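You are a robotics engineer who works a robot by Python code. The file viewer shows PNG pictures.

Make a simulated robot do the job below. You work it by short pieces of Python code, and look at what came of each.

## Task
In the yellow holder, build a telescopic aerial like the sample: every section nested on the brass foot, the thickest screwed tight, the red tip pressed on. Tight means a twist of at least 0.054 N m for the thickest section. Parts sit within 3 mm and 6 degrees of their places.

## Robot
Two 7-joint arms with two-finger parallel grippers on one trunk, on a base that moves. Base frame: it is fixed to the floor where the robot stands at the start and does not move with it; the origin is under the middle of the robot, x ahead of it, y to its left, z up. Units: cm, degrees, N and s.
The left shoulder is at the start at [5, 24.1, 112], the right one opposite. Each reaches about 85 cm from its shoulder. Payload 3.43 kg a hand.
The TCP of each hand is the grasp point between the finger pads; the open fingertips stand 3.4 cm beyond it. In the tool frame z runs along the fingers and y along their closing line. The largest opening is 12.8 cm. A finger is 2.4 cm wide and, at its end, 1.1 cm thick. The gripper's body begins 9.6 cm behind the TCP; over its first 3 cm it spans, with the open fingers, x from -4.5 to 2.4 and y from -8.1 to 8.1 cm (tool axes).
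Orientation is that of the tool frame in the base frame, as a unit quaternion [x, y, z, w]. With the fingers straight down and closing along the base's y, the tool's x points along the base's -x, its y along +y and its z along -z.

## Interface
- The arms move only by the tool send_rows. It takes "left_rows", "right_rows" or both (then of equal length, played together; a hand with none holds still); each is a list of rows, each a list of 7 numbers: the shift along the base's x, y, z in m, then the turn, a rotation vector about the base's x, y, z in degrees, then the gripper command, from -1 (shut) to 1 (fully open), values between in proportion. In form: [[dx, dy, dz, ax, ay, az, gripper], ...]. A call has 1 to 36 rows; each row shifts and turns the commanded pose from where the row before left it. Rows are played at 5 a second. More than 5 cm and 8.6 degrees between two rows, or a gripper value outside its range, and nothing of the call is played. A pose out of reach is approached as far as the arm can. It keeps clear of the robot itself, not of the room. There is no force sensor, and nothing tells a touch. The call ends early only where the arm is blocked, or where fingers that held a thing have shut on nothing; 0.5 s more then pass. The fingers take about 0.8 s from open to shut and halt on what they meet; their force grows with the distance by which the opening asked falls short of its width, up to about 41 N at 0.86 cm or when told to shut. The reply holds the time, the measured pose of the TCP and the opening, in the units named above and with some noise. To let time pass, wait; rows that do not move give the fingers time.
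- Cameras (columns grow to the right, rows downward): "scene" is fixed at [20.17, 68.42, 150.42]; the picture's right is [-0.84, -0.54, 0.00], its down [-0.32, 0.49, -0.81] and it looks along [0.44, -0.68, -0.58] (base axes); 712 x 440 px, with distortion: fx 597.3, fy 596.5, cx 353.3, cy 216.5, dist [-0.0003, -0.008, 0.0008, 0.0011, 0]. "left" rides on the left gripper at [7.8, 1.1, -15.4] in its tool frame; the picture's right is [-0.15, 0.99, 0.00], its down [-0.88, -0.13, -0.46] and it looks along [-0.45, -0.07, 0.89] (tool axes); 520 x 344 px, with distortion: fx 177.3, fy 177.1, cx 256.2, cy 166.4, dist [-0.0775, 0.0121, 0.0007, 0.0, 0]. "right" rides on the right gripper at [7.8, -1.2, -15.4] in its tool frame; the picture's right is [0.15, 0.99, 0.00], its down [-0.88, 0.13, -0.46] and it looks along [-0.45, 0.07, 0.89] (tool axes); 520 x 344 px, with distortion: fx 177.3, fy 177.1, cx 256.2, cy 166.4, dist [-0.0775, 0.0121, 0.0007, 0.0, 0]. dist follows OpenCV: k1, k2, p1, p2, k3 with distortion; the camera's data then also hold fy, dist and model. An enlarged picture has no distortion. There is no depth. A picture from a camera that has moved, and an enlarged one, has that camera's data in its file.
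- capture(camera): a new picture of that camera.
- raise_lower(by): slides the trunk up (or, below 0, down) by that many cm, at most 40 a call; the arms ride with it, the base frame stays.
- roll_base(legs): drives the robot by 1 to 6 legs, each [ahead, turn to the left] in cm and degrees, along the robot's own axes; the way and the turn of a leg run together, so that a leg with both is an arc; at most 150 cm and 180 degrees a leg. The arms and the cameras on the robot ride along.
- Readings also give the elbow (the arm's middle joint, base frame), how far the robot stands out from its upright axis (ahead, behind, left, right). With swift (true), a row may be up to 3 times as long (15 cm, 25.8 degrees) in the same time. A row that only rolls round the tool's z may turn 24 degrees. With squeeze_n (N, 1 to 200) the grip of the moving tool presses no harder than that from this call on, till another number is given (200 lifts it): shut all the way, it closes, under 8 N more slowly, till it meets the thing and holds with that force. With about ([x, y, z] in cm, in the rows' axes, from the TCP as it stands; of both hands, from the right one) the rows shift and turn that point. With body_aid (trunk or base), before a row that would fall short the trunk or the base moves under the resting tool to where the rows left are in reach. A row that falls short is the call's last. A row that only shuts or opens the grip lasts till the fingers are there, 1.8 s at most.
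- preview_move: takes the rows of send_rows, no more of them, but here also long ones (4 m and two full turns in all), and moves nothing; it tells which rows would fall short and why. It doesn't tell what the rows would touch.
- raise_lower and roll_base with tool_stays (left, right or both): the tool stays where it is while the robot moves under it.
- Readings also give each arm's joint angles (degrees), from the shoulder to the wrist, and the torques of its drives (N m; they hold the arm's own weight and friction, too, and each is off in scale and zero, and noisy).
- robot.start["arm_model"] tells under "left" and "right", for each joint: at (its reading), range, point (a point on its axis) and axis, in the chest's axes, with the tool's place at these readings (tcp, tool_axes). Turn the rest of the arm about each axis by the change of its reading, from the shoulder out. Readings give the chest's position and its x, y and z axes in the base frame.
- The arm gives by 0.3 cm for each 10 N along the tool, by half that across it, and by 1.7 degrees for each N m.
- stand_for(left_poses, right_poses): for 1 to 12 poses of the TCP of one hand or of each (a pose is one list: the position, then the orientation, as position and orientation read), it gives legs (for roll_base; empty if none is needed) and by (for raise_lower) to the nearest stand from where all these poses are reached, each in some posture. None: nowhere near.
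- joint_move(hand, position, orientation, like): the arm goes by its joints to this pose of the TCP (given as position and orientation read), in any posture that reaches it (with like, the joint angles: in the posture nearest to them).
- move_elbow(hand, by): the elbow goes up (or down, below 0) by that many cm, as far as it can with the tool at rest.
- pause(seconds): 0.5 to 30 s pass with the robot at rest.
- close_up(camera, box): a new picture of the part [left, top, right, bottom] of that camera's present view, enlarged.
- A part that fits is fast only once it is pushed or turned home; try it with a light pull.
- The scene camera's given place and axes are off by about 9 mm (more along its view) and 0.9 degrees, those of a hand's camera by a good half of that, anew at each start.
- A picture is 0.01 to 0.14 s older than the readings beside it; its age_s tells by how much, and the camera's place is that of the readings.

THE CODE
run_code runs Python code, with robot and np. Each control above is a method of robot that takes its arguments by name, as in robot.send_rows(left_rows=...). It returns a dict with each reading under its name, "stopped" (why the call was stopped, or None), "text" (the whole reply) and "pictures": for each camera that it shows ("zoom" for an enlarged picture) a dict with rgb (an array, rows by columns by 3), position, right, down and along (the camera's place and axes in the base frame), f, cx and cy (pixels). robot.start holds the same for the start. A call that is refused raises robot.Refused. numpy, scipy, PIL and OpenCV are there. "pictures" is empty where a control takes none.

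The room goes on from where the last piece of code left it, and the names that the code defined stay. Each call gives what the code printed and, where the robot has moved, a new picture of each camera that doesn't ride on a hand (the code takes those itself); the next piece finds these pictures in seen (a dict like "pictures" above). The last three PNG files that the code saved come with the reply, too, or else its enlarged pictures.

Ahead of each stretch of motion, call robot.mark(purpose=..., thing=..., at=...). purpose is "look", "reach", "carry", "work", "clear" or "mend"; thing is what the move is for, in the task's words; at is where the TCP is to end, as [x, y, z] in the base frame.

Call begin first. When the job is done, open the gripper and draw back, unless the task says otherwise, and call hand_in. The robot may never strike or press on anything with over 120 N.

Request:
begin()

```text
The code runs in /workdir/runs/start0.
time: 0.0
left_position: [27.28, 41.06, 104.39]
left_orientation: [0.0, 1.0, 0.0, -0.001]
left_finger_gap: 12.82
left_joint angles: [30.1, 121.0, -13.4, 124.0, -56.9, 90.8, -157.6]
left_joint torques: [3.07, 7.06, 5.18, -3.96, 0.05, 0.04, 0.03]
left_elbow: [-0.98, 50.93, 126.27]
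right_position: [39.93, -18.55, 108.24]
right_orientation: [0.0, 1.0, 0.0, 0.0]
right_finger_gap: 12.8
right_joint angles: [114.0, 42.9, -83.0, 104.4, -66.2, 107.4, -113.7]
right_joint torques: [11.91, -1.65, 5.28, -2.26, -0.04, 0.05, 0.03]
right_elbow: [26.81, -43.84, 121.73]
trunk travel left (down, up): [-29.1, 11.0]
robot x, y, heading: [-0.21, 0.19, -0.1]
stands out: [44.5, 28.0, 58.1, 50.1]
chest position: [-0.06, -0.0, 112.05]
chest axes: [[1.0, 0.0, 0.0], [0.0, 1.0, 0.0], [0.0, 0.0, 1.0]]
at 0 s; pictures: scene
```

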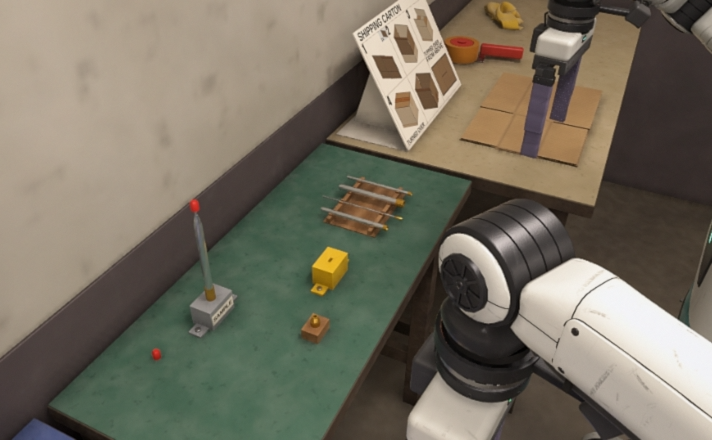

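```python
print(robot.start.keys())
print(robot.start['text'])
from PIL import Image
def save(p,name): Image.fromarray(p['rgb']).save(name)
for n,b in (('a',[300,160,430,250]),('b',[280,235,370,355]),('c',[130,185,280,375])):
    r=robot.close_up(camera='scene',box=b)
    p=r['pictures']['zoom']; print({k:v for k,v in p.items() if k!='rgb'},p['rgb'].shape)
    save(p,n+'.png'); globals()['z'+n]=p
print(robot.start['arm_model'])
```

```text
dict_keys(['stopped', 'text', 'time', 'left_position', 'left_orientation', 'left_finger_gap', 'left_joint angles', 'left_joint torques', 'left_elbow', 'right_position', 'right_orientation', 'right_finger_gap', 'right_joint angles', 'right_joint torques', 'right_elbow', 'trunk travel left (down, up)', 'robot x, y, heading', 'stands out', 'chest position', 'chest axes', 'pictures', 'arm_model'])
time: 0.0
left_position: [27.28, 41.06, 104.39]
left_orientation: [0.0, 1.0, 0.0, -0.001]
left_finger_gap: 12.82
left_joint angles: [30.1, 121.0, -13.4, 124.0, -56.9, 90.8, -157.6]
left_joint torques: [3.07, 7.06, 5.18, -3.96, 0.05, 0.04, 0.03]
left_elbow: [-0.98, 50.93, 126.27]
right_position: [39.93, -18.55, 108.24]
right_orientation: [0.0, 1.0, 0.0, 0.0]
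right_finger_gap: 12.8
right_joint angles: [114.0, 42.9, -83.0, 104.4, -66.2, 107.4, -113.7]
right_joint torques: [11.91, -1.65, 5.28, -2.26, -0.04, 0.05, 0.03]
right_elbow: [26.81, -43.84, 121.73]
trunk travel left (down, up): [-29.1, 11.0]
robot x, y, heading: [-0.21, 0.19, -0.1]
stands out: [44.5, 28.0, 58.1, 50.1]
chest position: [-0.06, -0.0, 112.05]
chest axes: [[1.0, 0.0, 0.0], [0.0, 1.0, 0.0], [0.0, 0.0, 1.0]]
{'position': array([ 20.17,  68.42, 150.42]), 'right': array([-0.8413, -0.5405,  0.    ]), 'down': array([-0.3155,  0.4911, -0.8119]), 'along': array([ 0.4389, -0.6831, -0.5837]), 'f': 2933.7, 'cx': 298.6, 'cy': 278.0, 'age_s': 0.056} (443, 712, 3)
{'position': array([ 20.17,  68.42, 150.42]), 'right': array([-0.8413, -0.5405,  0.    ]), 'down': array([-0.3155,  0.4911, -0.8119]), 'along': array([ 0.4389, -0.6831, -0.5837]), 'f': 2201.3, 'cx': 460.2, 'cy': -68.3, 'age_s': 0.056} (443, 712, 3)
{'position': array([ 20.17,  68.42, 150.42]), 'right': array([-0.8413, -0.5405,  0.    ]), 'down': array([-0.3155,  0.4911, -0.8119]), 'along': array([ 0.4389, -0.6831, -0.5837]), 'f': 1388.6, 'cx': 701.1, 'cy': 73.4, 'age_s': 0.056} (443, 712, 3)
{'left': {'at': [30.13, 120.97, -13.35, 124.02, -56.94, 90.77, -157.57], 'range': [[-66.0, 170.0], [-23.0, 147.0], [-147.0, 147.0], [2.0, 144.0], [-164.0, 164.0], [-115.0, 115.0], [-172.0, 172.0]], 'point': [[5.0, 17.68, 0.0], [5.0, 24.12, 0.0], [2.6, 32.09, 4.14], [-1.13, 50.93, 14.43], [8.37, 48.83, 15.66], [27.23, 41.05, 15.94], [27.23, 41.05, 10.44]], 'axis': [[0.0, -1.0, 0.0], [0.8649, 0.0, 0.502], [0.2583, -0.8574, -0.4451], [0.219, 0.5007, -0.8375], [-0.9244, 0.3812, -0.0138], [0.3812, 0.9245, 0.001], [-0.0006, -0.0008, 1.0]], 'slides': [False, False, False, False, False, False, False], 'tcp': [27.24, 41.07, -7.66], 'tool_axes':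 [[-1.0, -0.0004, -0.0006], [-0.0004, 1.0, 0.0008], [0.0006, 0.0008, -1.0]]}, 'right': {'at': [114.01, 42.92, -83.02, 104.41, -66.22, 107.43, -113.7], 'range': [[-66.0, 170.0], [-23.0, 147.0], [-147.0, 147.0], [2.0, 144.0], [-164.0, 164.0], [-115.0, 115.0], [-172.0, 172.0]], 'point': [[5.0, -17.67, 0.0], [5.0, -24.11, 0.0], [11.22, -30.45, 2.77], [26.87, -43.77, 10.01], [32.14, -36.34, 13.66], [39.96, -18.52, 19.77], [39.96, -18.52, 14.27]], 'axis': [[0.0, -1.0, 0.0], [0.4069, 0.0, -0.9135], [0.669, -0.681, 0.2979], [-0.4794, -0.089, 0.873], [0.3837, 0.8735, 0.2997], [-0.9156, 0.4022, 0.0], [0.0, 0.0001, -1.0]], 'slides': [False, False, False, False, False, False, False], 'tcp': [39.96, -18.52, -3.83], 'tool_axes': [[-1.0, 0.0002, 0.0], [0.0002, 1.0, 0.0001], [0.0, 0.0001, -1.0]]}}
at 0 s; pictures: a.png, b.png, c.png
```

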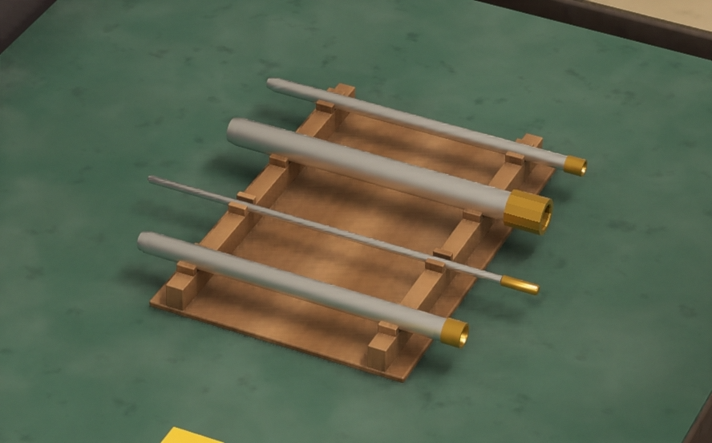

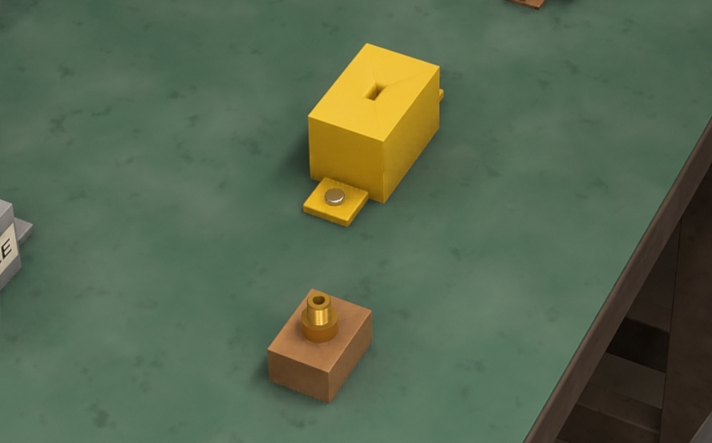

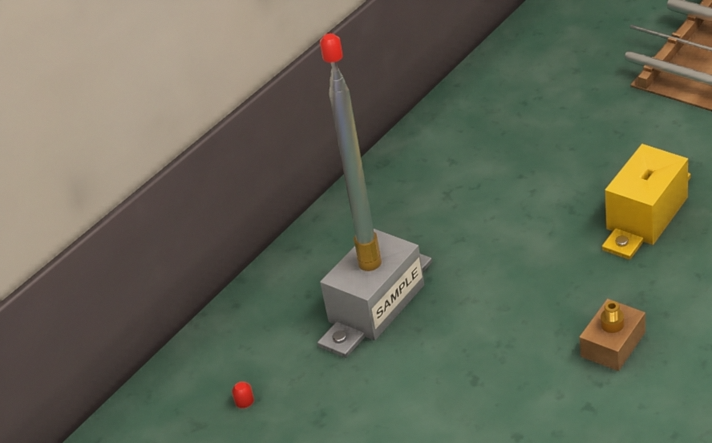

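```python
def zoom(cam,b,name=None):
    r=robot.close_up(camera=cam,box=[float(x) for x in b]); p=r['pictures']['zoom']
    if name: save(p,name)
    return p
def big(p,k=2): 
    im=Image.fromarray(p['rgb']); return im.resize((im.width*k,im.height*k),Image.LANCZOS)
zfoot=zoom('scene',[290,305,342,347],'a.png')
zhold=zoom('scene',[300,243,362,297],'b.png')
pl=robot.capture(camera='left')['pictures']['left']; pr=robot.capture(camera='right')['pictures']['right']
print({k:v for k,v in pl.items() if k!='rgb'})
Image.fromarray(np.vstack([np.array(big(pl)),np.array(big(pr))])).save('c.png')
```

```text
{'position': array([ 19.52,  42.26, 119.78]), 'right': array([0.1472, 0.9891, 0.001 ]), 'down': array([ 0.8797, -0.1314,  0.457 ]), 'along': array([ 0.4522, -0.0664, -0.8895]), 'f': 177.3, 'cx': 256.2, 'cy': 166.4, 'fy': 177.1, 'dist': array([-0.0775,  0.0121,  0.0007,  0.    ,  0.    ]), 'model': 'radial', 'age_s': 0.021}
at 0 s; pictures: a.png, b.png, c.png
```

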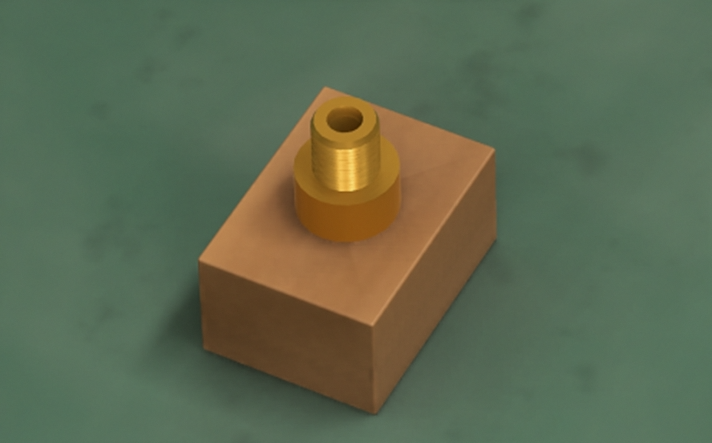

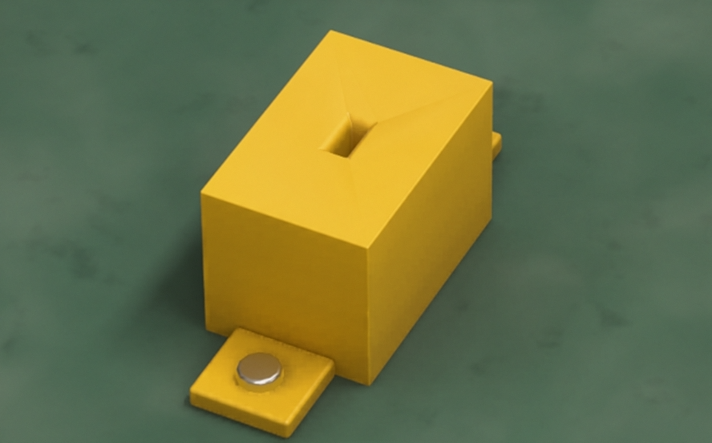

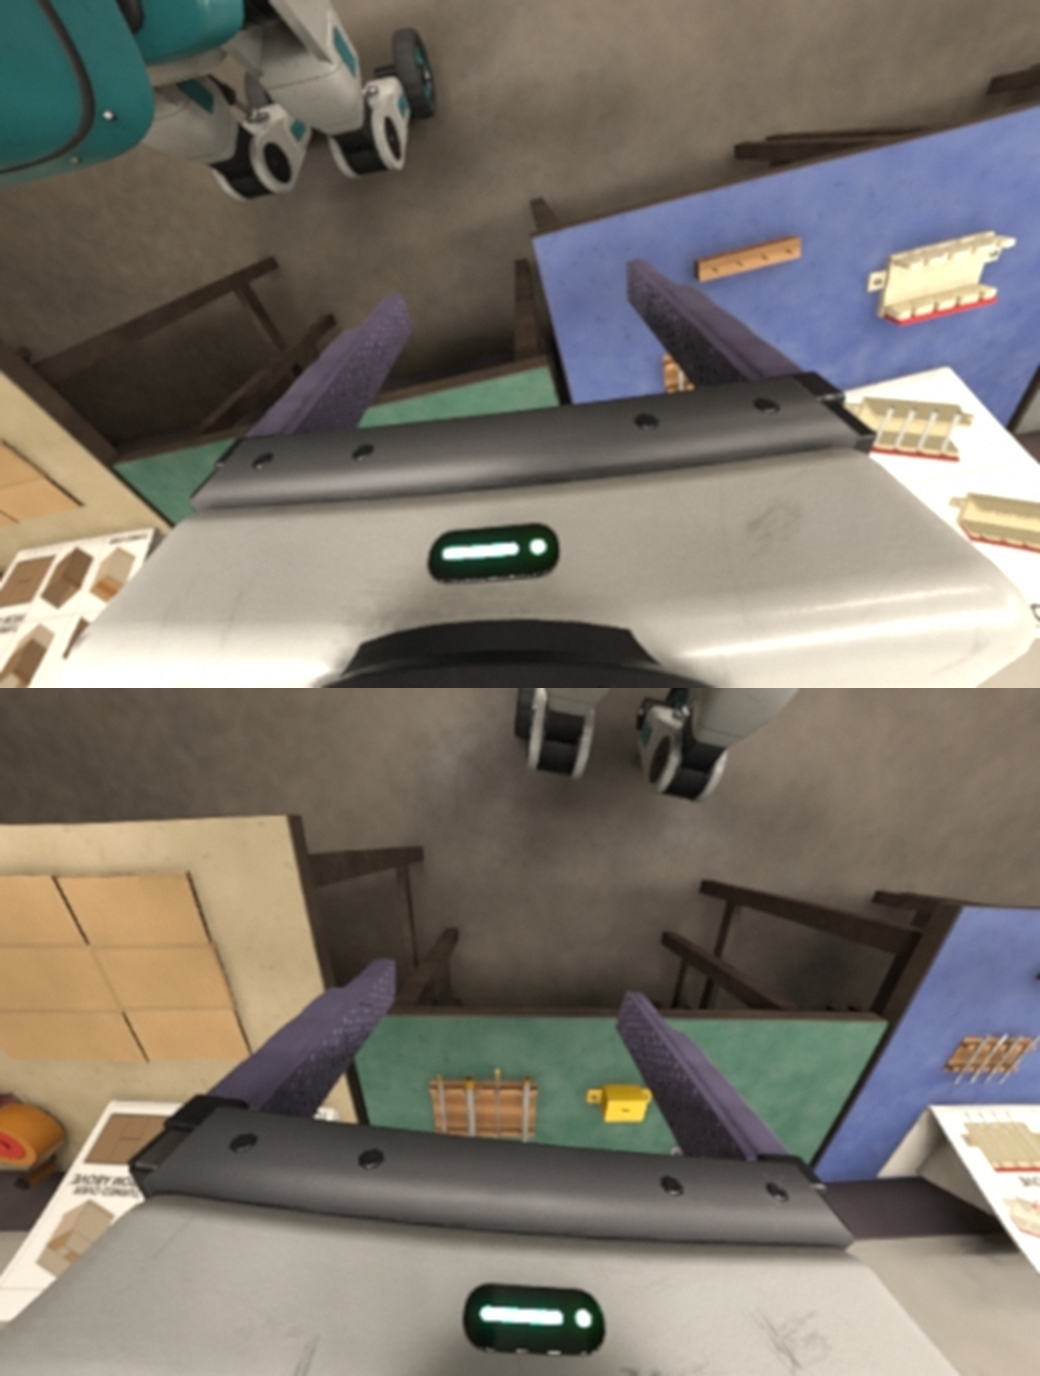

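```python
zr1=zoom('right',[205,175,285,228],'a.png')
zr2=zoom('right',[275,180,355,233],'b.png')
zs1=zoom('scene',[170,190,230,240],'c.png')
for p in (zr1,zr2,zs1,zfoot,zhold): print({k:v for k,v in p.items() if k!='rgb'},p['rgb'].shape)
```

```text
{'position': array([ 32.06, -19.77, 123.6 ]), 'right': array([-1.461e-01,  9.892e-01, -4.000e-04]), 'down': array([0.88  , 0.1301, 0.4569]), 'along': array([ 0.452 ,  0.0665, -0.8896]), 'f': 1135.8, 'cx': 333.2, 'cy': -54.7, 'age_s': 0.033} (347, 520, 3)
{'position': array([ 32.06, -19.77, 123.6 ]), 'right': array([-1.461e-01,  9.892e-01, -4.000e-04]), 'down': array([0.88  , 0.1301, 0.4569]), 'along': array([ 0.452 ,  0.0665, -0.8896]), 'f': 1105.0, 'cx': -117.6, 'cy': -84.4, 'age_s': 0.033} (347, 520, 3)
{'position': array([ 20.17,  68.42, 150.42]), 'right': array([-0.8413, -0.5405,  0.    ]), 'down': array([-0.3155,  0.4911, -0.8119]), 'along': array([ 0.4389, -0.6831, -0.5837]), 'f': 5273.0, 'cx': 1710.5, 'cy': 234.9, 'age_s': 0.056} (443, 712, 3)
{'position': array([ 20.17,  68.42, 150.42]), 'right': array([-0.8413, -0.5405,  0.    ]), 'down': array([-0.3155,  0.4911, -0.8119]), 'along': array([ 0.4389, -0.6831, -0.5837]), 'f': 6278.4, 'cx': 748.1, 'cy': -930.9, 'age_s': 0.056} (443, 712, 3)
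{'position': array([ 20.17,  68.42, 150.42]), 'right': array([-0.8413, -0.5405,  0.    ]), 'down': array([-0.3155,  0.4911, -0.8119]), 'along': array([ 0.4389, -0.6831, -0.5837]), 'f': 4889.5, 'cx': 538.6, 'cy': -217.4, 'age_s': 0.056} (443, 712, 3)
at 0 s; pictures: a.png, b.png, c.png
```

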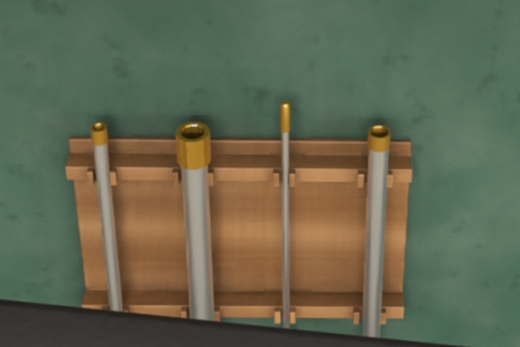

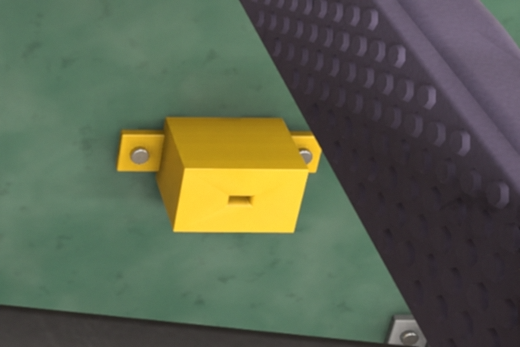

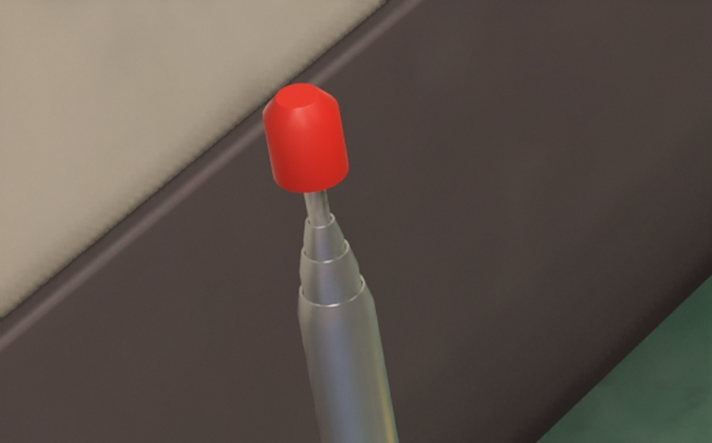

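```python
zs2=zoom('scene',[180,275,245,340],'a.png')
zs3=zoom('scene',[140,342,172,366],'b.png')
zs4=zoom('scene',[370,185,425,235],'c.png')
```

```text
at 0 s; pictures: a.png, b.png, c.png
```

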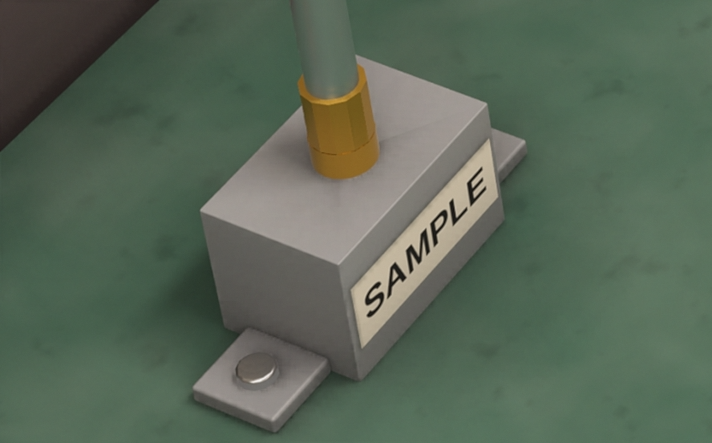

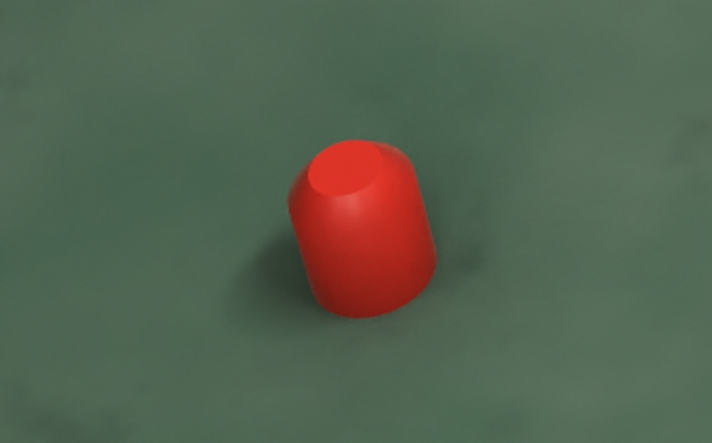

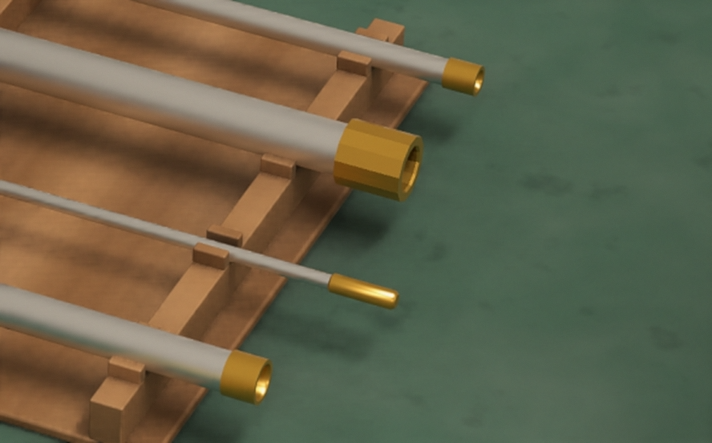

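```python
import cv2
from scipy.spatial.transform import Rotation as Rot
from scipy.optimize import least_squares
np.set_printoptions(precision=3,suppress=True,linewidth=160)
def ray(p,u,v):
    if 'dist' in p:
        K=np.array([[p['f'],0,p['cx']],[0,p['fy'],p['cy']],[0,0,1]])
        x,y=cv2.undistortPoints(np.array([[[u,v]]],float),K,np.array(p['dist'],float))[0,0]
    else: x,y=(u-p['cx'])/p['f'],(v-p['cy'])/p['f']
    d=x*np.array(p['right'])+y*np.array(p['down'])+np.array(p['along'])
    return np.array(p['position'],float),d/np.linalg.norm(d)
def proj(p,X):
    d=np.atleast_2d(X)-p['position']; z=d@p['along']
    return np.squeeze(np.c_[p['cx']+p['f']*(d@p['right'])/z,p['cy']+p['f']*(d@p['down'])/z])
def tri(*obs):
    A=np.zeros((3,3));b=np.zeros(3);rs=[ray(*o) for o in obs]
    for o,d in rs:
        M=np.eye(3)-np.outer(d,d);A+=M;b+=M@o
    X=np.linalg.solve(A,b)
    return X,[round(float(np.linalg.norm(np.cross(X-o,d))),3) for o,d in rs]
def onz(p,u,v,z):
    o,d=ray(p,u,v); return o+d*(z-o[2])/d[2]
for a,b in (((331,30),(174,232)),((493,82),(184,168)),((368,248),(308,168)),((202,193),(295,233)),((349,136),(240,199)),((260,368),(305,155)),((491,219),(166,118)),((370,384),(285,118))):
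    print(tri((zhold,*a),(zr2,*b)))
print('rack')
for a,b in (((584,167),(99,127)),((547,214),(193,132)),((538,289),(286,105)),((464,336),(379,131))):
    print(tri((za,*a),(zr1,*b)))
```

```text
(array([68.961,  0.082, 82.672]), [0.764, 0.764])
(array([65.04 , -0.475, 82.581]), [0.755, 0.755])
(array([64.263,  5.438, 82.504]), [0.781, 0.781])
(array([68.158,  6.027, 82.637]), [0.749, 0.749])
(array([66.586,  2.758, 82.565]), [0.808, 0.808])
(array([65.986,  6.959, 79.354]), [0.88, 0.88])
(array([65.07 , -0.44 , 78.688]), [0.758, 0.758])
(array([64.197,  5.525, 78.76 ]), [0.812, 0.812])
rack
(array([ 65.783, -26.019,  80.675]), [0.774, 0.774])
(array([ 65.177, -21.625,  81.007]), [0.776, 0.776])
(array([ 63.322, -17.501,  80.484]), [0.711, 0.711])
(array([ 64.139, -12.999,  80.575]), [0.754, 0.754])
at 0 s; pictures: none, as the robot has not moved
```

```python
sc=robot.start['pictures']['scene']
T=78.6
for n,uv in dict(front_r=(472,181),front_l=(322,440),back_r=(327,142),back_l=(48,408),tip=(157,357),sample=(213,318),signfoot=(409,150),signfoot2=(461,87),signfoot3=(337,134),beige=(594,206),beige2=(641,20)).items():
    print(n,onz(sc,*uv,T))
print('holder',[onz(zhold,*uv,T+4) for uv in ((331,30),(493,82),(368,248),(202,193),(349,136))],[onz(zhold,*uv,T) for uv in ((491,219),(370,384),(207,329))])
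print('block bottom',[onz(zfoot,*uv,T) for uv in ((204,348),(376,414),(497,238))])
for h in (2,2.2,2.5): print('block top',h,[onz(zfoot,*uv,T+h) for uv in ((199,260),(373,324),(495,149),(325,87))])
print('rack',[onz(za,*uv,T) for uv in ((150,304),(404,381))])
for n,a,b in (('s2',(584,167),(268,82)),('s4',(547,214),(231,130)),('s1',(538,289),(149,179)),('s3',(464,336),(140,241))):
    A,B=onz(za,*a,T+2),onz(za,*b,T+2); print(n,A,B,np.linalg.norm(A-B),np.degrees(np.arctan2(*(B-A)[[1,0]])))
for n,uv in dict(front_r=(178,163),front_l=(442,166),beige=(145,64),blue=(480,110)).items(): print(n,onz(pr,*uv,T))
for n,uv in dict(blue=(267,119),green=(274,182)).items(): print(n,onz(pl,*uv,T))
```

```text
front_r [ 59.152 -41.542  78.6  ]
front_l [49.696 30.331 78.6  ]
back_r [ 96.925 -38.902  78.6  ]
back_l [85.533 47.304 78.6  ]
tip [79.613 32.315 78.6  ]
sample [78.173 21.409 78.6  ]
signfoot [ 77.787 -46.371  78.6  ]
signfoot2 [ 82.895 -87.985  78.6  ]
signfoot3 [ 97.197 -43.765  78.6  ]
beige [ 33.519 -46.301  78.6  ]
beige2 [  51.513 -182.894   78.6  ]
holder [array([69.957, -0.542, 82.6  ]), array([65.935, -0.96 , 82.6  ]), array([65.134,  5.062, 82.6  ]), array([69.105,  5.508, 82.6  ]), array([67.544,  2.261, 82.6  ])] [array([66.024, -0.975, 78.6  ]), array([65.255,  4.953, 78.6  ]), array([69.23 ,  5.424, 78.6  ])]
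block bottom [array([63.079, 17.008, 78.6  ]), array([60.096, 16.673, 78.6  ]), array([60.613, 12.707, 78.6  ])]
block top 2 [array([63.01 , 17.058, 80.6  ]), array([60.051, 16.695, 80.6  ]), array([60.57 , 12.741, 80.6  ]), array([63.55 , 13.073, 80.6  ])]
block top 2.2 [array([62.887, 17.205, 80.8  ]), array([59.937, 16.843, 80.8  ]), array([60.454, 12.901, 80.8  ]), array([63.426, 13.231, 80.8  ])]
block top 2.5 [array([62.703, 17.426, 81.1  ]), array([59.765, 17.065, 81.1  ]), array([60.28, 13.14, 81.1 ]), array([63.239, 13.469, 81.1  ])]
rack [array([ 78.355, -10.75 ,  78.6  ]), array([ 66.814, -11.972,  78.6  ])]
s2 [ 66.759 -26.814  80.6  ] [ 81.985 -25.244  80.6  ] 15.306227991351466 5.886617169715285
s4 [ 66.374 -22.814  80.6  ] [ 81.173 -21.041  80.6  ] 14.904573890731811 6.831192853215836
s1 [ 64.087 -17.895  80.6  ] [ 81.976 -15.935  80.6  ] 17.995934673792206 6.254111458470059
s3 [ 65.017 -13.52   80.6  ] [ 79.629 -11.945  80.6  ] 14.697031326346861 6.151402863694966
front_r [ 57.112 -38.756  78.6  ]
front_l [46.318 40.444 78.6  ]
beige [ 32.424 -45.573  78.6  ]
blue [28.978 41.006 78.6  ]
blue [28.64  43.465 78.6  ]
green [45.931 43.3   78.6  ]
at 0 s; pictures: none, as the robot has not moved
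```

```python
zf_s=zoom('scene',[500,85,600,165],'a.png')
zf_l=zoom('right',[140,125,227,183]); zf_r=zoom('right',[285,140,372,198])
Image.fromarray(np.vstack([np.array(big(zf_l)),np.array(big(zf_r))])).save('b.png')
P=[];Q=[];C=[]
for i in range(12):
    r=robot.capture(camera='right'); P.append(r['right_position']);Q.append(r['right_orientation']);C.append(r['pictures']['right']['position'])
print(r['text'])
print(np.mean(P,0),np.std(P,0),np.mean(Q,0),np.std(Q,0)*1000,np.mean(C,0),np.std(C,0))
R0=Rot.from_quat(np.mean(Q,0)); p0=np.mean(P,0)
for s in (-1,1):
    for x in (-1.2,0,1.2):
        X=p0+R0.apply([x,s*6.4,3.4]); print(s,x,proj(zf_s,X),proj(zf_l if s<0 else zf_r,X)*2)
```

```text
Traceback (most recent call last):
  File "code7", line 6, in <module>
    r=robot.capture(camera='right'); P.append(r['right_position']);Q.append(r['right_orientation']);C.append(r['pictures']['right']['position'])
                                              ~^^^^^^^^^^^^^^^^^^
KeyError: 'right_position'
at 0 s; pictures: a.png, b.png
```

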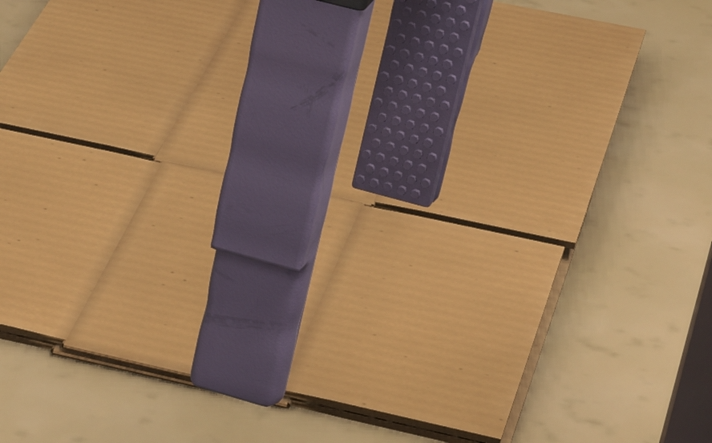

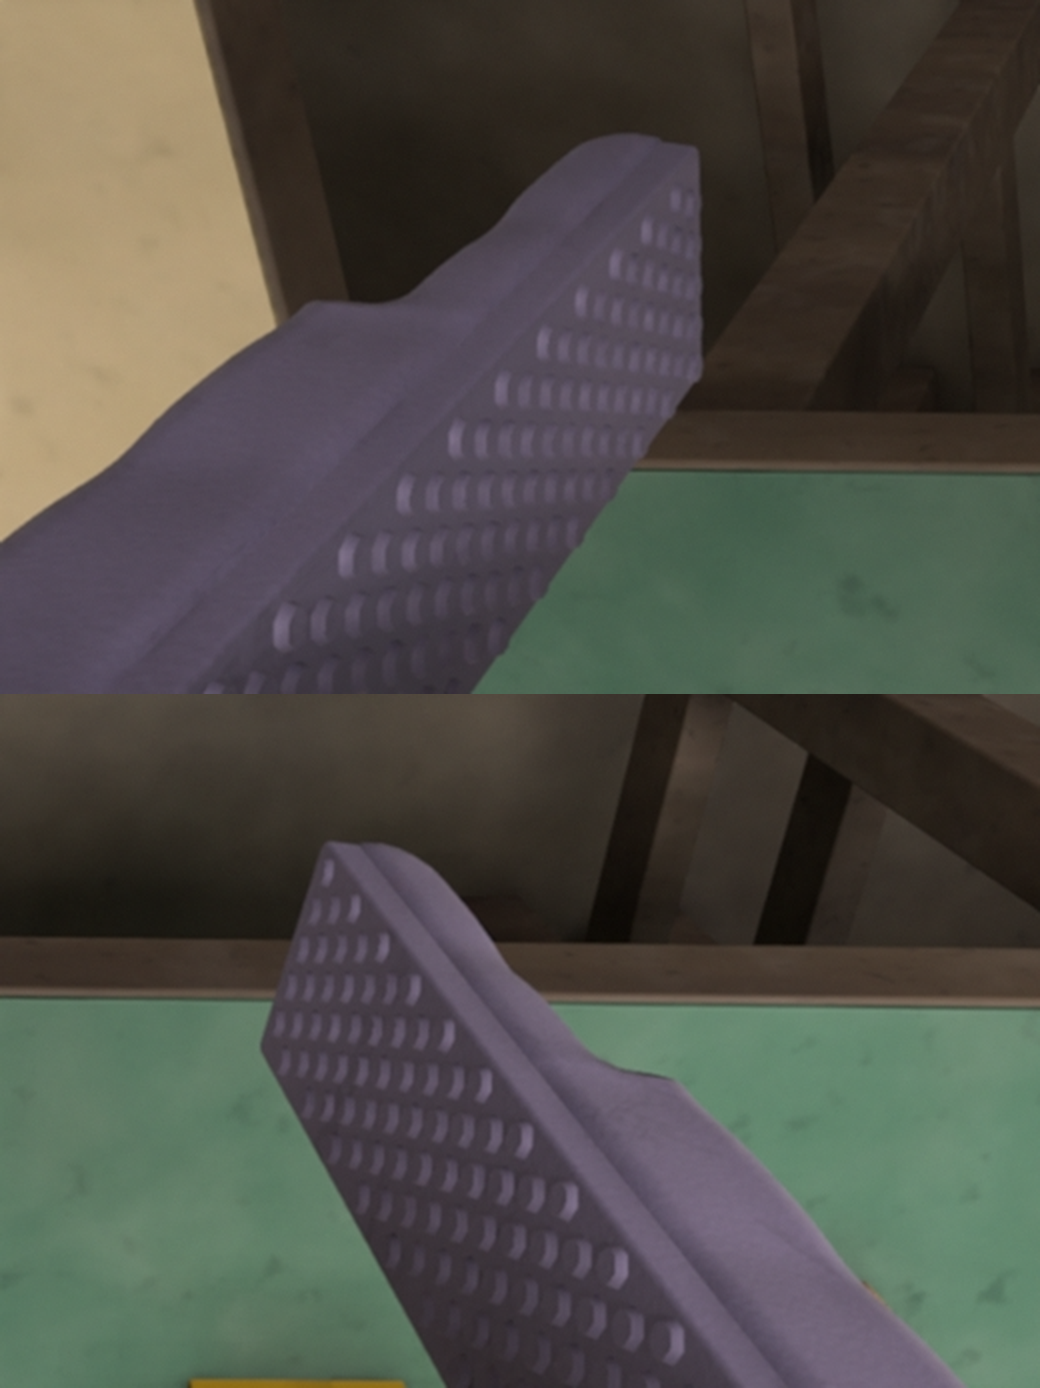

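```python
print(r.keys(), r['text'])
C=[];A=[]
for i in range(8):
    p=robot.capture(camera='right')['pictures']['right']; C.append(p['position']); A.append(np.r_[p['right'],p['along']])
print(np.mean(C,0),np.std(C,0),np.std(A,0)*1000)
R0=Rot.from_quat(robot.start['right_orientation']); p0=np.array(robot.start['right_position'])
for s in (-1,1):
    for x in (-1.2,0,1.2):
        X=p0+R0.apply([x,s*6.4,3.4]); print(s,x,proj(zf_s,X),proj(zf_l if s<0 else zf_r,X)*2+[0,0 if s<0 else 694])
r=robot.preview_move(right_rows=[[0.05,0,0,0,0,0,1]]); print(r)
print([m for m in dir(robot) if not m.startswith('_')])
```

```text
dict_keys(['stopped', 'text', 'taken', 'pictures']) taken
[ 32.06 -19.77 123.6 ] [0. 0. 0.] [0. 0. 0. 0. 0. 0.]
-1 -1.2 [357.895 215.327] [738.057 369.755]
-1 0 [397.308 225.214] [738.504 259.366]
-1 1.2 [437.143 235.208] [738.977 142.791]
1 -1.2 [211.306 394.353] [ 261.435 1048.339]
1 0 [253.68  406.241] [293.965 946.407]
1 1.2 [296.551 418.27 ] [328.242 839.003]
{'stopped': None, 'text': 'every row is in reach', 'every row is in reach': '', 'pictures': {}}
['Refused', 'start']
at 0 s; pictures: scene
```

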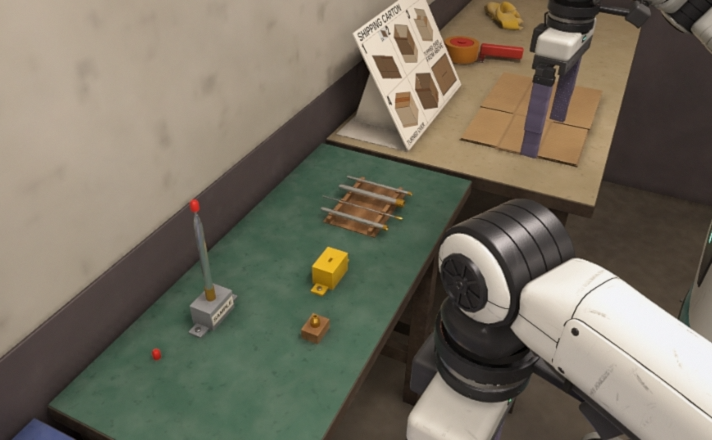

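```python
AM=robot.start['arm_model']
def fk(h,q,base=(0,0,0,112.05)):
    m=AM[h]; R=np.eye(3); t=np.zeros(3); pts=[]
    for i in range(7):
        pt=np.array(m['point'][i]); ax=np.array(m['axis'][i]); ax=ax/np.linalg.norm(ax)
        pts.append(R@pt+t)
        Ri=cv2.Rodrigues(ax*np.radians(q[i]-m['at'][i]))[0]
        t=t+R@(pt-Ri@pt); R=R@Ri
    Rb=cv2.Rodrigues(np.array([0,0,np.radians(base[2])],float))[0]; tb=np.array([base[0],base[1],base[3]])
    return Rb@(R@np.array(m['tcp'])+t)+tb, Rb@R@np.array(m['tool_axes']).T, np.array(pts)@Rb.T+tb
def ik(h,p,R,q0,base,w=0.01):
    rg=np.array(AM[h]['range']); R=R.as_matrix()
    def f(q):
        P,RR,_=fk(h,q,base); return np.r_[P-p,30*cv2.Rodrigues(RR@R.T)[0].ravel(),w*(q-q0)*0.1]
    s=least_squares(f,np.clip(q0,rg[:,0]+.1,rg[:,1]-.1),bounds=(rg[:,0],rg[:,1]),max_nfev=40)
    return s.x,np.linalg.norm(s.fun[:6])
DOWN=Rot.from_quat([0,1,0,0])
def ori(yaw,pitch):  # pitch 0: fingers down, 90: fingers level, pointing along yaw
    return Rot.from_euler('z',yaw,degrees=True)*Rot.from_euler('y',-pitch,degrees=True)*DOWN
keys=[('foot',[61.3,15.2,84.3],ori(-20,0)),('hold',[67,2.5,86.3],ori(-20,0)),('s1',[73,-16.5,82.7],ori(7,-15)),('up',[66,1,109],ori(45,75)),('dn',[66,1,92],ori(45,75)),('s2',[74,-25.5,82.7],ori(7,-15)),('scr',[67,2.5,99],ori(0,0))]
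for base in ((14,2,15,112),(14,2,15,102),(17,2.5,15,104)):
    q=np.array(AM['right']['at']); print(base)
    for n,p,R in keys:
        q,e=ik('right',np.array(p),R,q,base); print('  ',n,q.round(0),round(e,2),fk('right',q,base)[2][3].round(0))
print(robot.stand_for(right_poses=[list(map(float,p))+list(map(float,R.as_quat())) for n,p,R in keys])['text'])
```

```text
(14, 2, 15, 112)
   foot [ 89.   8. -96.  76. -90.  84. -77.] 0.0 [ 56. -14. 111.]
   hold [ 93.  28. -98.  85. -87.  83. -88.] 0.0 [ 56. -25. 113.]
   s1 [  86.   40.  -95.   61.  -82.   95. -151.] 0.0 [ 54. -32. 110.]
   up [  76.   69.  -68.  138. -143.   45. -121.] 0.0 [ 44. -44. 110.]
   dn [   9.   50.  -28.  131. -164.   35. -146.] 0.0 [ 36. -41.  92.]
   s2 [  61.   40.  -40.   57. -122.  115. -168.] 0.0 [ 51. -33. 101.]
   scr [  85.   23.  -62.   82.  -99.  115. -110.] 0.0 [ 56. -23. 110.]
(14, 2, 15, 102)
   foot [ 99.   8. -92.  75. -81.  91. -78.] 0.0 [ 55. -14. 107.]
   hold [102.  28. -94.  83. -79.  93. -90.] 0.0 [ 55. -25. 108.]
   s1 [  96.   41.  -95.   62.  -78.  105. -150.] 0.0 [ 54. -32. 105.]
   up [  97.   66.  -67.  132. -120.   53. -129.] 0.0 [ 46. -43. 105.]
   dn [  48.   67.  -54.  138. -158.   43. -123.] 0.0 [ 43. -44.  94.]
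   s2 [  84.   47.  -70.   58.  -97.  115. -162.] 0.0 [ 52. -35. 100.]
   scr [ 109.   23.  -82.   71.  -77.  110. -113.] 0.0 [ 54. -23. 112.]
(17, 2.5, 15, 104)
   foot [ 98.  10. -94.  83. -82.  89. -72.] 0.0 [ 58. -15. 108.]
   hold [103.  31. -96.  92. -79.  90. -84.] 0.0 [ 58. -26. 110.]
   s1 [  96.   47.  -98.   74.  -76.  101. -145.] 0.0 [ 55. -34. 106.]
   up [ 100.   70.  -72.  140. -123.   52. -123.] 0.0 [ 47. -44. 107.]
   dn [  32.   66.  -43.  143. -164.   44. -124.] 0.0 [ 44. -44.  93.]
   s2 [  76.   53.  -64.   70.  -97.  115. -156.] 0.0 [ 53. -37. 100.]
   scr [ 100.   25.  -70.   83.  -83.  115. -104.] 0.0 [ 58. -23. 110.]
legs: [[0.0, 18.4], [23.72, 0.0], [0.0, -18.4]]
by: 0.0
at 0 s; pictures: scene
```

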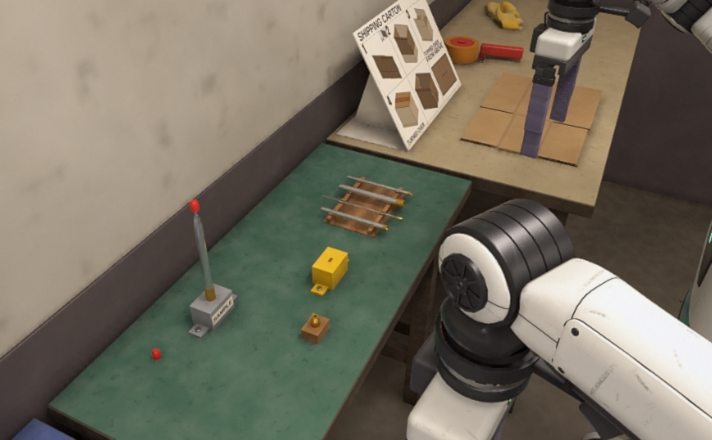

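```python
def prev(hand,poses,p,R,base=None):
    rows=[]
    for P,Q in poses:
        P=np.array(P,float)
        if base is not None:
            Rb=Rot.from_euler('z',base[2],degrees=True).inv(); P=Rb.apply(P-[base[0],base[1],base[3]-112.05]); Q=Rb*Q
        rows.append([*map(float,(P-p)/100),*map(float,(Q*R.inv()).as_rotvec(degrees=True)),0.]); p,R=P,Q
    return robot.preview_move(**{hand+'_rows':rows})['text']
for base in ((12,1.5,14,112.05),(14,1.8,15,112.05)):
  for a,psi in ((15,55),(10,60)):
    ps=[([61.3,15.2,94],ori(-20,0)),([61.3,15.2,84.3],ori(-20,0)),([67,2.5,90],ori(-20,0)),([67,2.5,86.3],ori(-20,0)),([73,-16.5,90],ori(7,-a)),([73,-16.5,82.7],ori(7,-a)),([73,-16.5,90],ori(7,-a)),([66,1,110],ori(psi,90-a)),([66,1,92],ori(psi,90-a)),([63,-3,94],ori(psi,90-a)),([74,-25.5,90],ori(7,-a)),([74,-25.5,82.7],ori(7,-a)),([74,-25.5,90],ori(7,-a)),([66,1,110],ori(psi,90-a)),([66,1,92],ori(psi,90-a)),([67,2.5,99],ori(60,0)),([67,2.5,99],ori(-90,0))]
    print(base,a,psi,prev('right',ps,p0,R0,base))
  pL=np.array(robot.start['left_position']);RL=Rot.from_quat(robot.start['left_orientation'])
  for pit in (30,40,50):
    print(' left',pit,prev('left',[([77,32,88],ori(0,pit)),([77.5,32.5,81.5],ori(0,pit)),([70,32,95],ori(0,pit)),([65.5,3,106],ori(-30,pit))],pL,RL,base))
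for uv in ((280,44),(345,55)): print(onz(pr,*uv,0),onz(pr,*uv,10))
```

```text
(12, 1.5, 14, 112.05) 15 55 right hand would fall short: row 16 (row 16: joint 7 at its end (1 is at the shoulder); short by 0.4 cm and 3.0 degrees; another posture of the arm reaches the last pose; with body_aid the robot looks for a place from which the rows are in reach)
(12, 1.5, 14, 112.05) 10 60 every row is in reach
 left 30 left hand would fall short: row 1, 2, 3, 4 (row 1: joint 1, 2 at its end (1 is at the shoulder); short by 10.8 cm and 6.0 degrees; another posture of the arm reaches the last pose; with body_aid the robot looks for a place from which the rows are in reach)
 left 40 every row is in reach
 left 50 every row is in reach
(14, 1.8, 15, 112.05) 15 55 every row is in reach
(14, 1.8, 15, 112.05) 10 60 every row is in reach
 left 30 left hand would fall short: row 1, 2, 3, 4 (row 1: joint 1, 2 at its end (1 is at the shoulder); short by 9.9 cm and 6.0 degrees; another posture of the arm reaches the last pose; with body_aid the robot looks for a place from which the rows are in reach)
 left 40 every row is in reach
 left 50 every row is in reach
[11.595 -8.504  0.   ] [13.251 -9.415 10.   ]
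[10.465 32.247  0.   ] [12.213 28.039 10.   ]
at 0 s; pictures: scene
```

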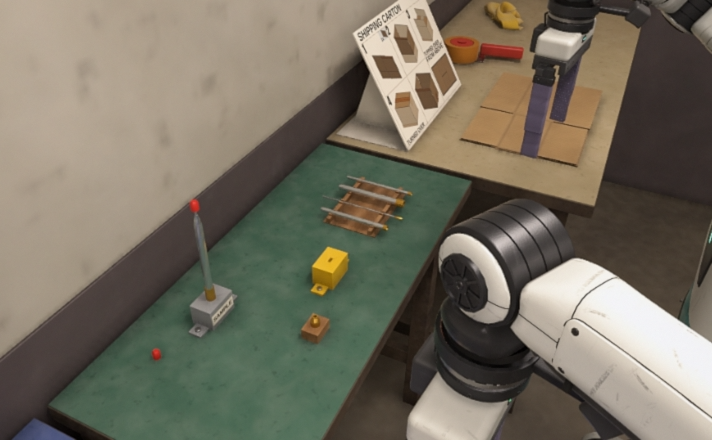

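```python
LOG=[]
def show(r,h='right'):
    print('t',r.get('time'),'stopped',r['stopped'],'pos',r[h+'_position'],'q',r[h+'_orientation'],'gap',r[h+'_finger_gap'],'\n joints',r[h+'_joint angles'],'tq',r[h+'_joint torques'],'chest',r['chest position'],'base',r['robot x, y, heading'])
robot.mark(purpose='reach',thing='brass foot',at=[57.2,-5.8,108.2])
r=robot.roll_base(legs=[[14,15]]); LOG.append(r); print(r['text'])
pr=robot.capture(camera='right')['pictures']['right']; big(pr).save('a.png'); print({k:v for k,v in pr.items() if k!='rgb'})
```

```text
time: 1.6
left_position: [29.77, 48.41, 104.33]
left_orientation: [-0.127, 0.992, 0.001, 0.0]
left_finger_gap: 12.82
left_joint angles: [30.0, 120.9, -13.2, 124.0, -57.0, 90.8, -157.5]
left_joint torques: [3.28, 6.85, 5.14, -4.07, 0.03, 0.02, 0.01]
left_elbow: [-0.1, 50.82, 126.59]
right_position: [57.11, -6.08, 108.21]
right_orientation: [-0.127, 0.992, 0.0, 0.0]
right_finger_gap: 12.8
right_joint angles: [114.0, 43.0, -83.0, 104.4, -66.2, 107.5, -113.7]
right_joint torques: [11.72, -2.06, 5.09, -2.05, -0.07, 0.06, 0.02]
right_elbow: [50.9, -33.92, 122.14]
trunk travel left (down, up): [-29.1, 11.0]
robot x, y, heading: [13.44, 1.56, 14.6]
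stands out: [44.5, 28.0, 58.1, 50.1]
chest position: [13.7, 1.74, 111.97]
chest axes: [[0.9676, 0.2525, -0.0003], [-0.2525, 0.9676, -0.0001], [0.0002, 0.0002, 1.0]]
{'position': array([ 49.99,  -9.16, 123.59]), 'right': array([-0.391,  0.921,  0.001]), 'down': array([0.82 , 0.347, 0.454]), 'along': array([ 0.418,  0.178, -0.891]), 'f': 177.3, 'cx': 256.2, 'cy': 166.4, 'fy': 177.1, 'dist': array([-0.077,  0.012,  0.001,  0.   ,  0.   ]), 'model': 'radial', 'age_s': 0.031}
at 2 s; pictures: scene, a.png
```

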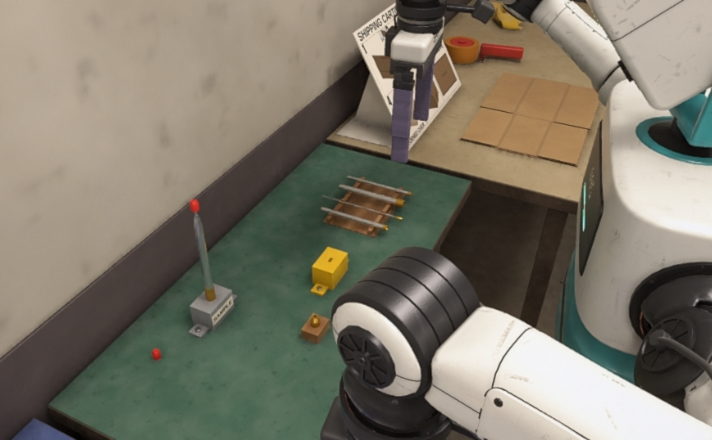

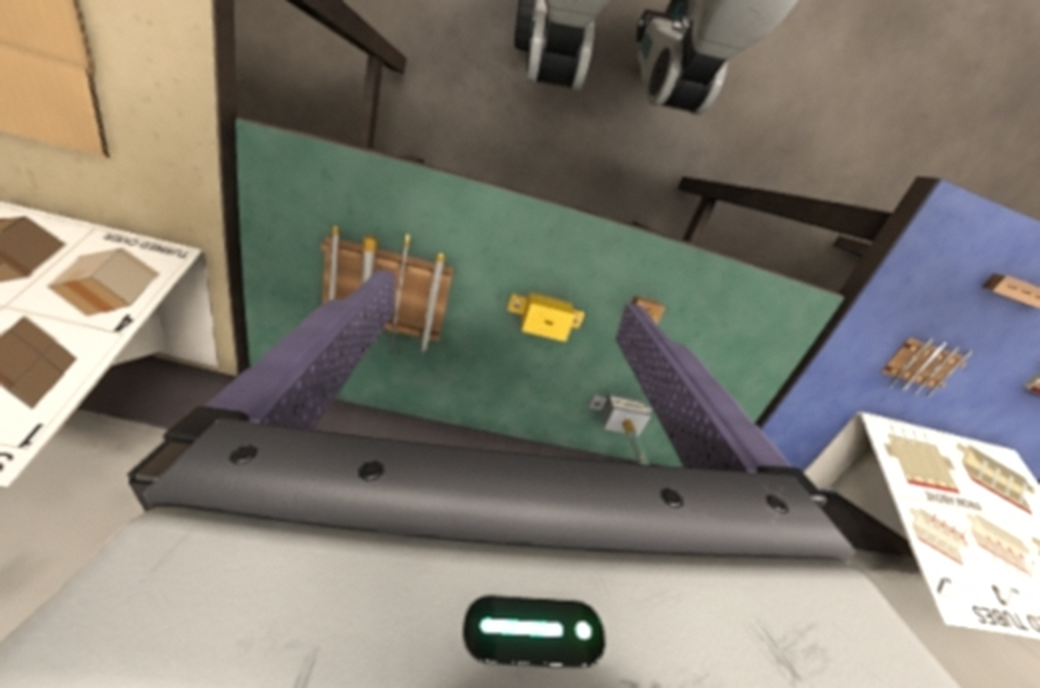

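```python
def projd(p,X):
    d=np.array(X,float)-p['position']; x=np.array([[d@p['right'],d@p['down'],d@p['along']]])
    K=np.array([[p['f'],0,p['cx']],[0,p['fy'],p['cy']],[0,0,1]])
    return cv2.projectPoints(x,np.zeros(3),np.zeros(3),K,np.array(p['dist'],float))[0].ravel()
CAL={'scene':np.zeros(6),'right':np.zeros(6),'left':np.zeros(6)}
def camR(p):
    U,_,V=np.linalg.svd(np.c_[p['right'],p['down'],p['along']]); return U@V
def cor(p,d=None):
    d=CAL[p['cam']] if d is None else d
    R=camR(p); q=dict(p); q['position']=p['position']+R@d[:3]; R=R@cv2.Rodrigues(np.radians(d[3:]))[0]
    q['right'],q['down'],q['along']=R.T; return q
def cap(cam):
    p=robot.capture(camera=cam)['pictures'][cam]; p['cam']=cam; return p
sc['cam']='scene'
def look(cam,X,k=6,name=None):
    p=sc if cam=='scene' else cap(cam)
    H,W=p['rgb'].shape[:2]; u,v=projd(cor(p),X); w,h=W/k/2,H/k/2
    u=np.clip(u,w,W-w); v=np.clip(v,h,H-h)
    z=zoom(cam,[u-w,v-h,u+w,v+h]); z['cam']=cam; z['pose']=len(LOG)
    if name: big(z).save(name)
    return z
for z in (za,zb,zc,zfoot,zhold,zs1,zs2,zs3,zs4,zf_s): z['cam']='scene'; z['pose']=0
for z in (zr1,zr2,zf_l,zf_r): z['cam']='right'; z['pose']=0
h1=look('right',[66.5,2.7,81],6); k1=look('right',[71,-19,80],5.5); sm1=look('right',[78,21,82],6)
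Image.fromarray(np.vstack([np.array(big(h1)),np.array(big(k1))])).save('a.png'); big(sm1).save('b.png')
f1=look('scene',[57.1,-6.1,105],6,'c.png')
```

```text
at 2 s; pictures: a.png, b.png, c.png
```

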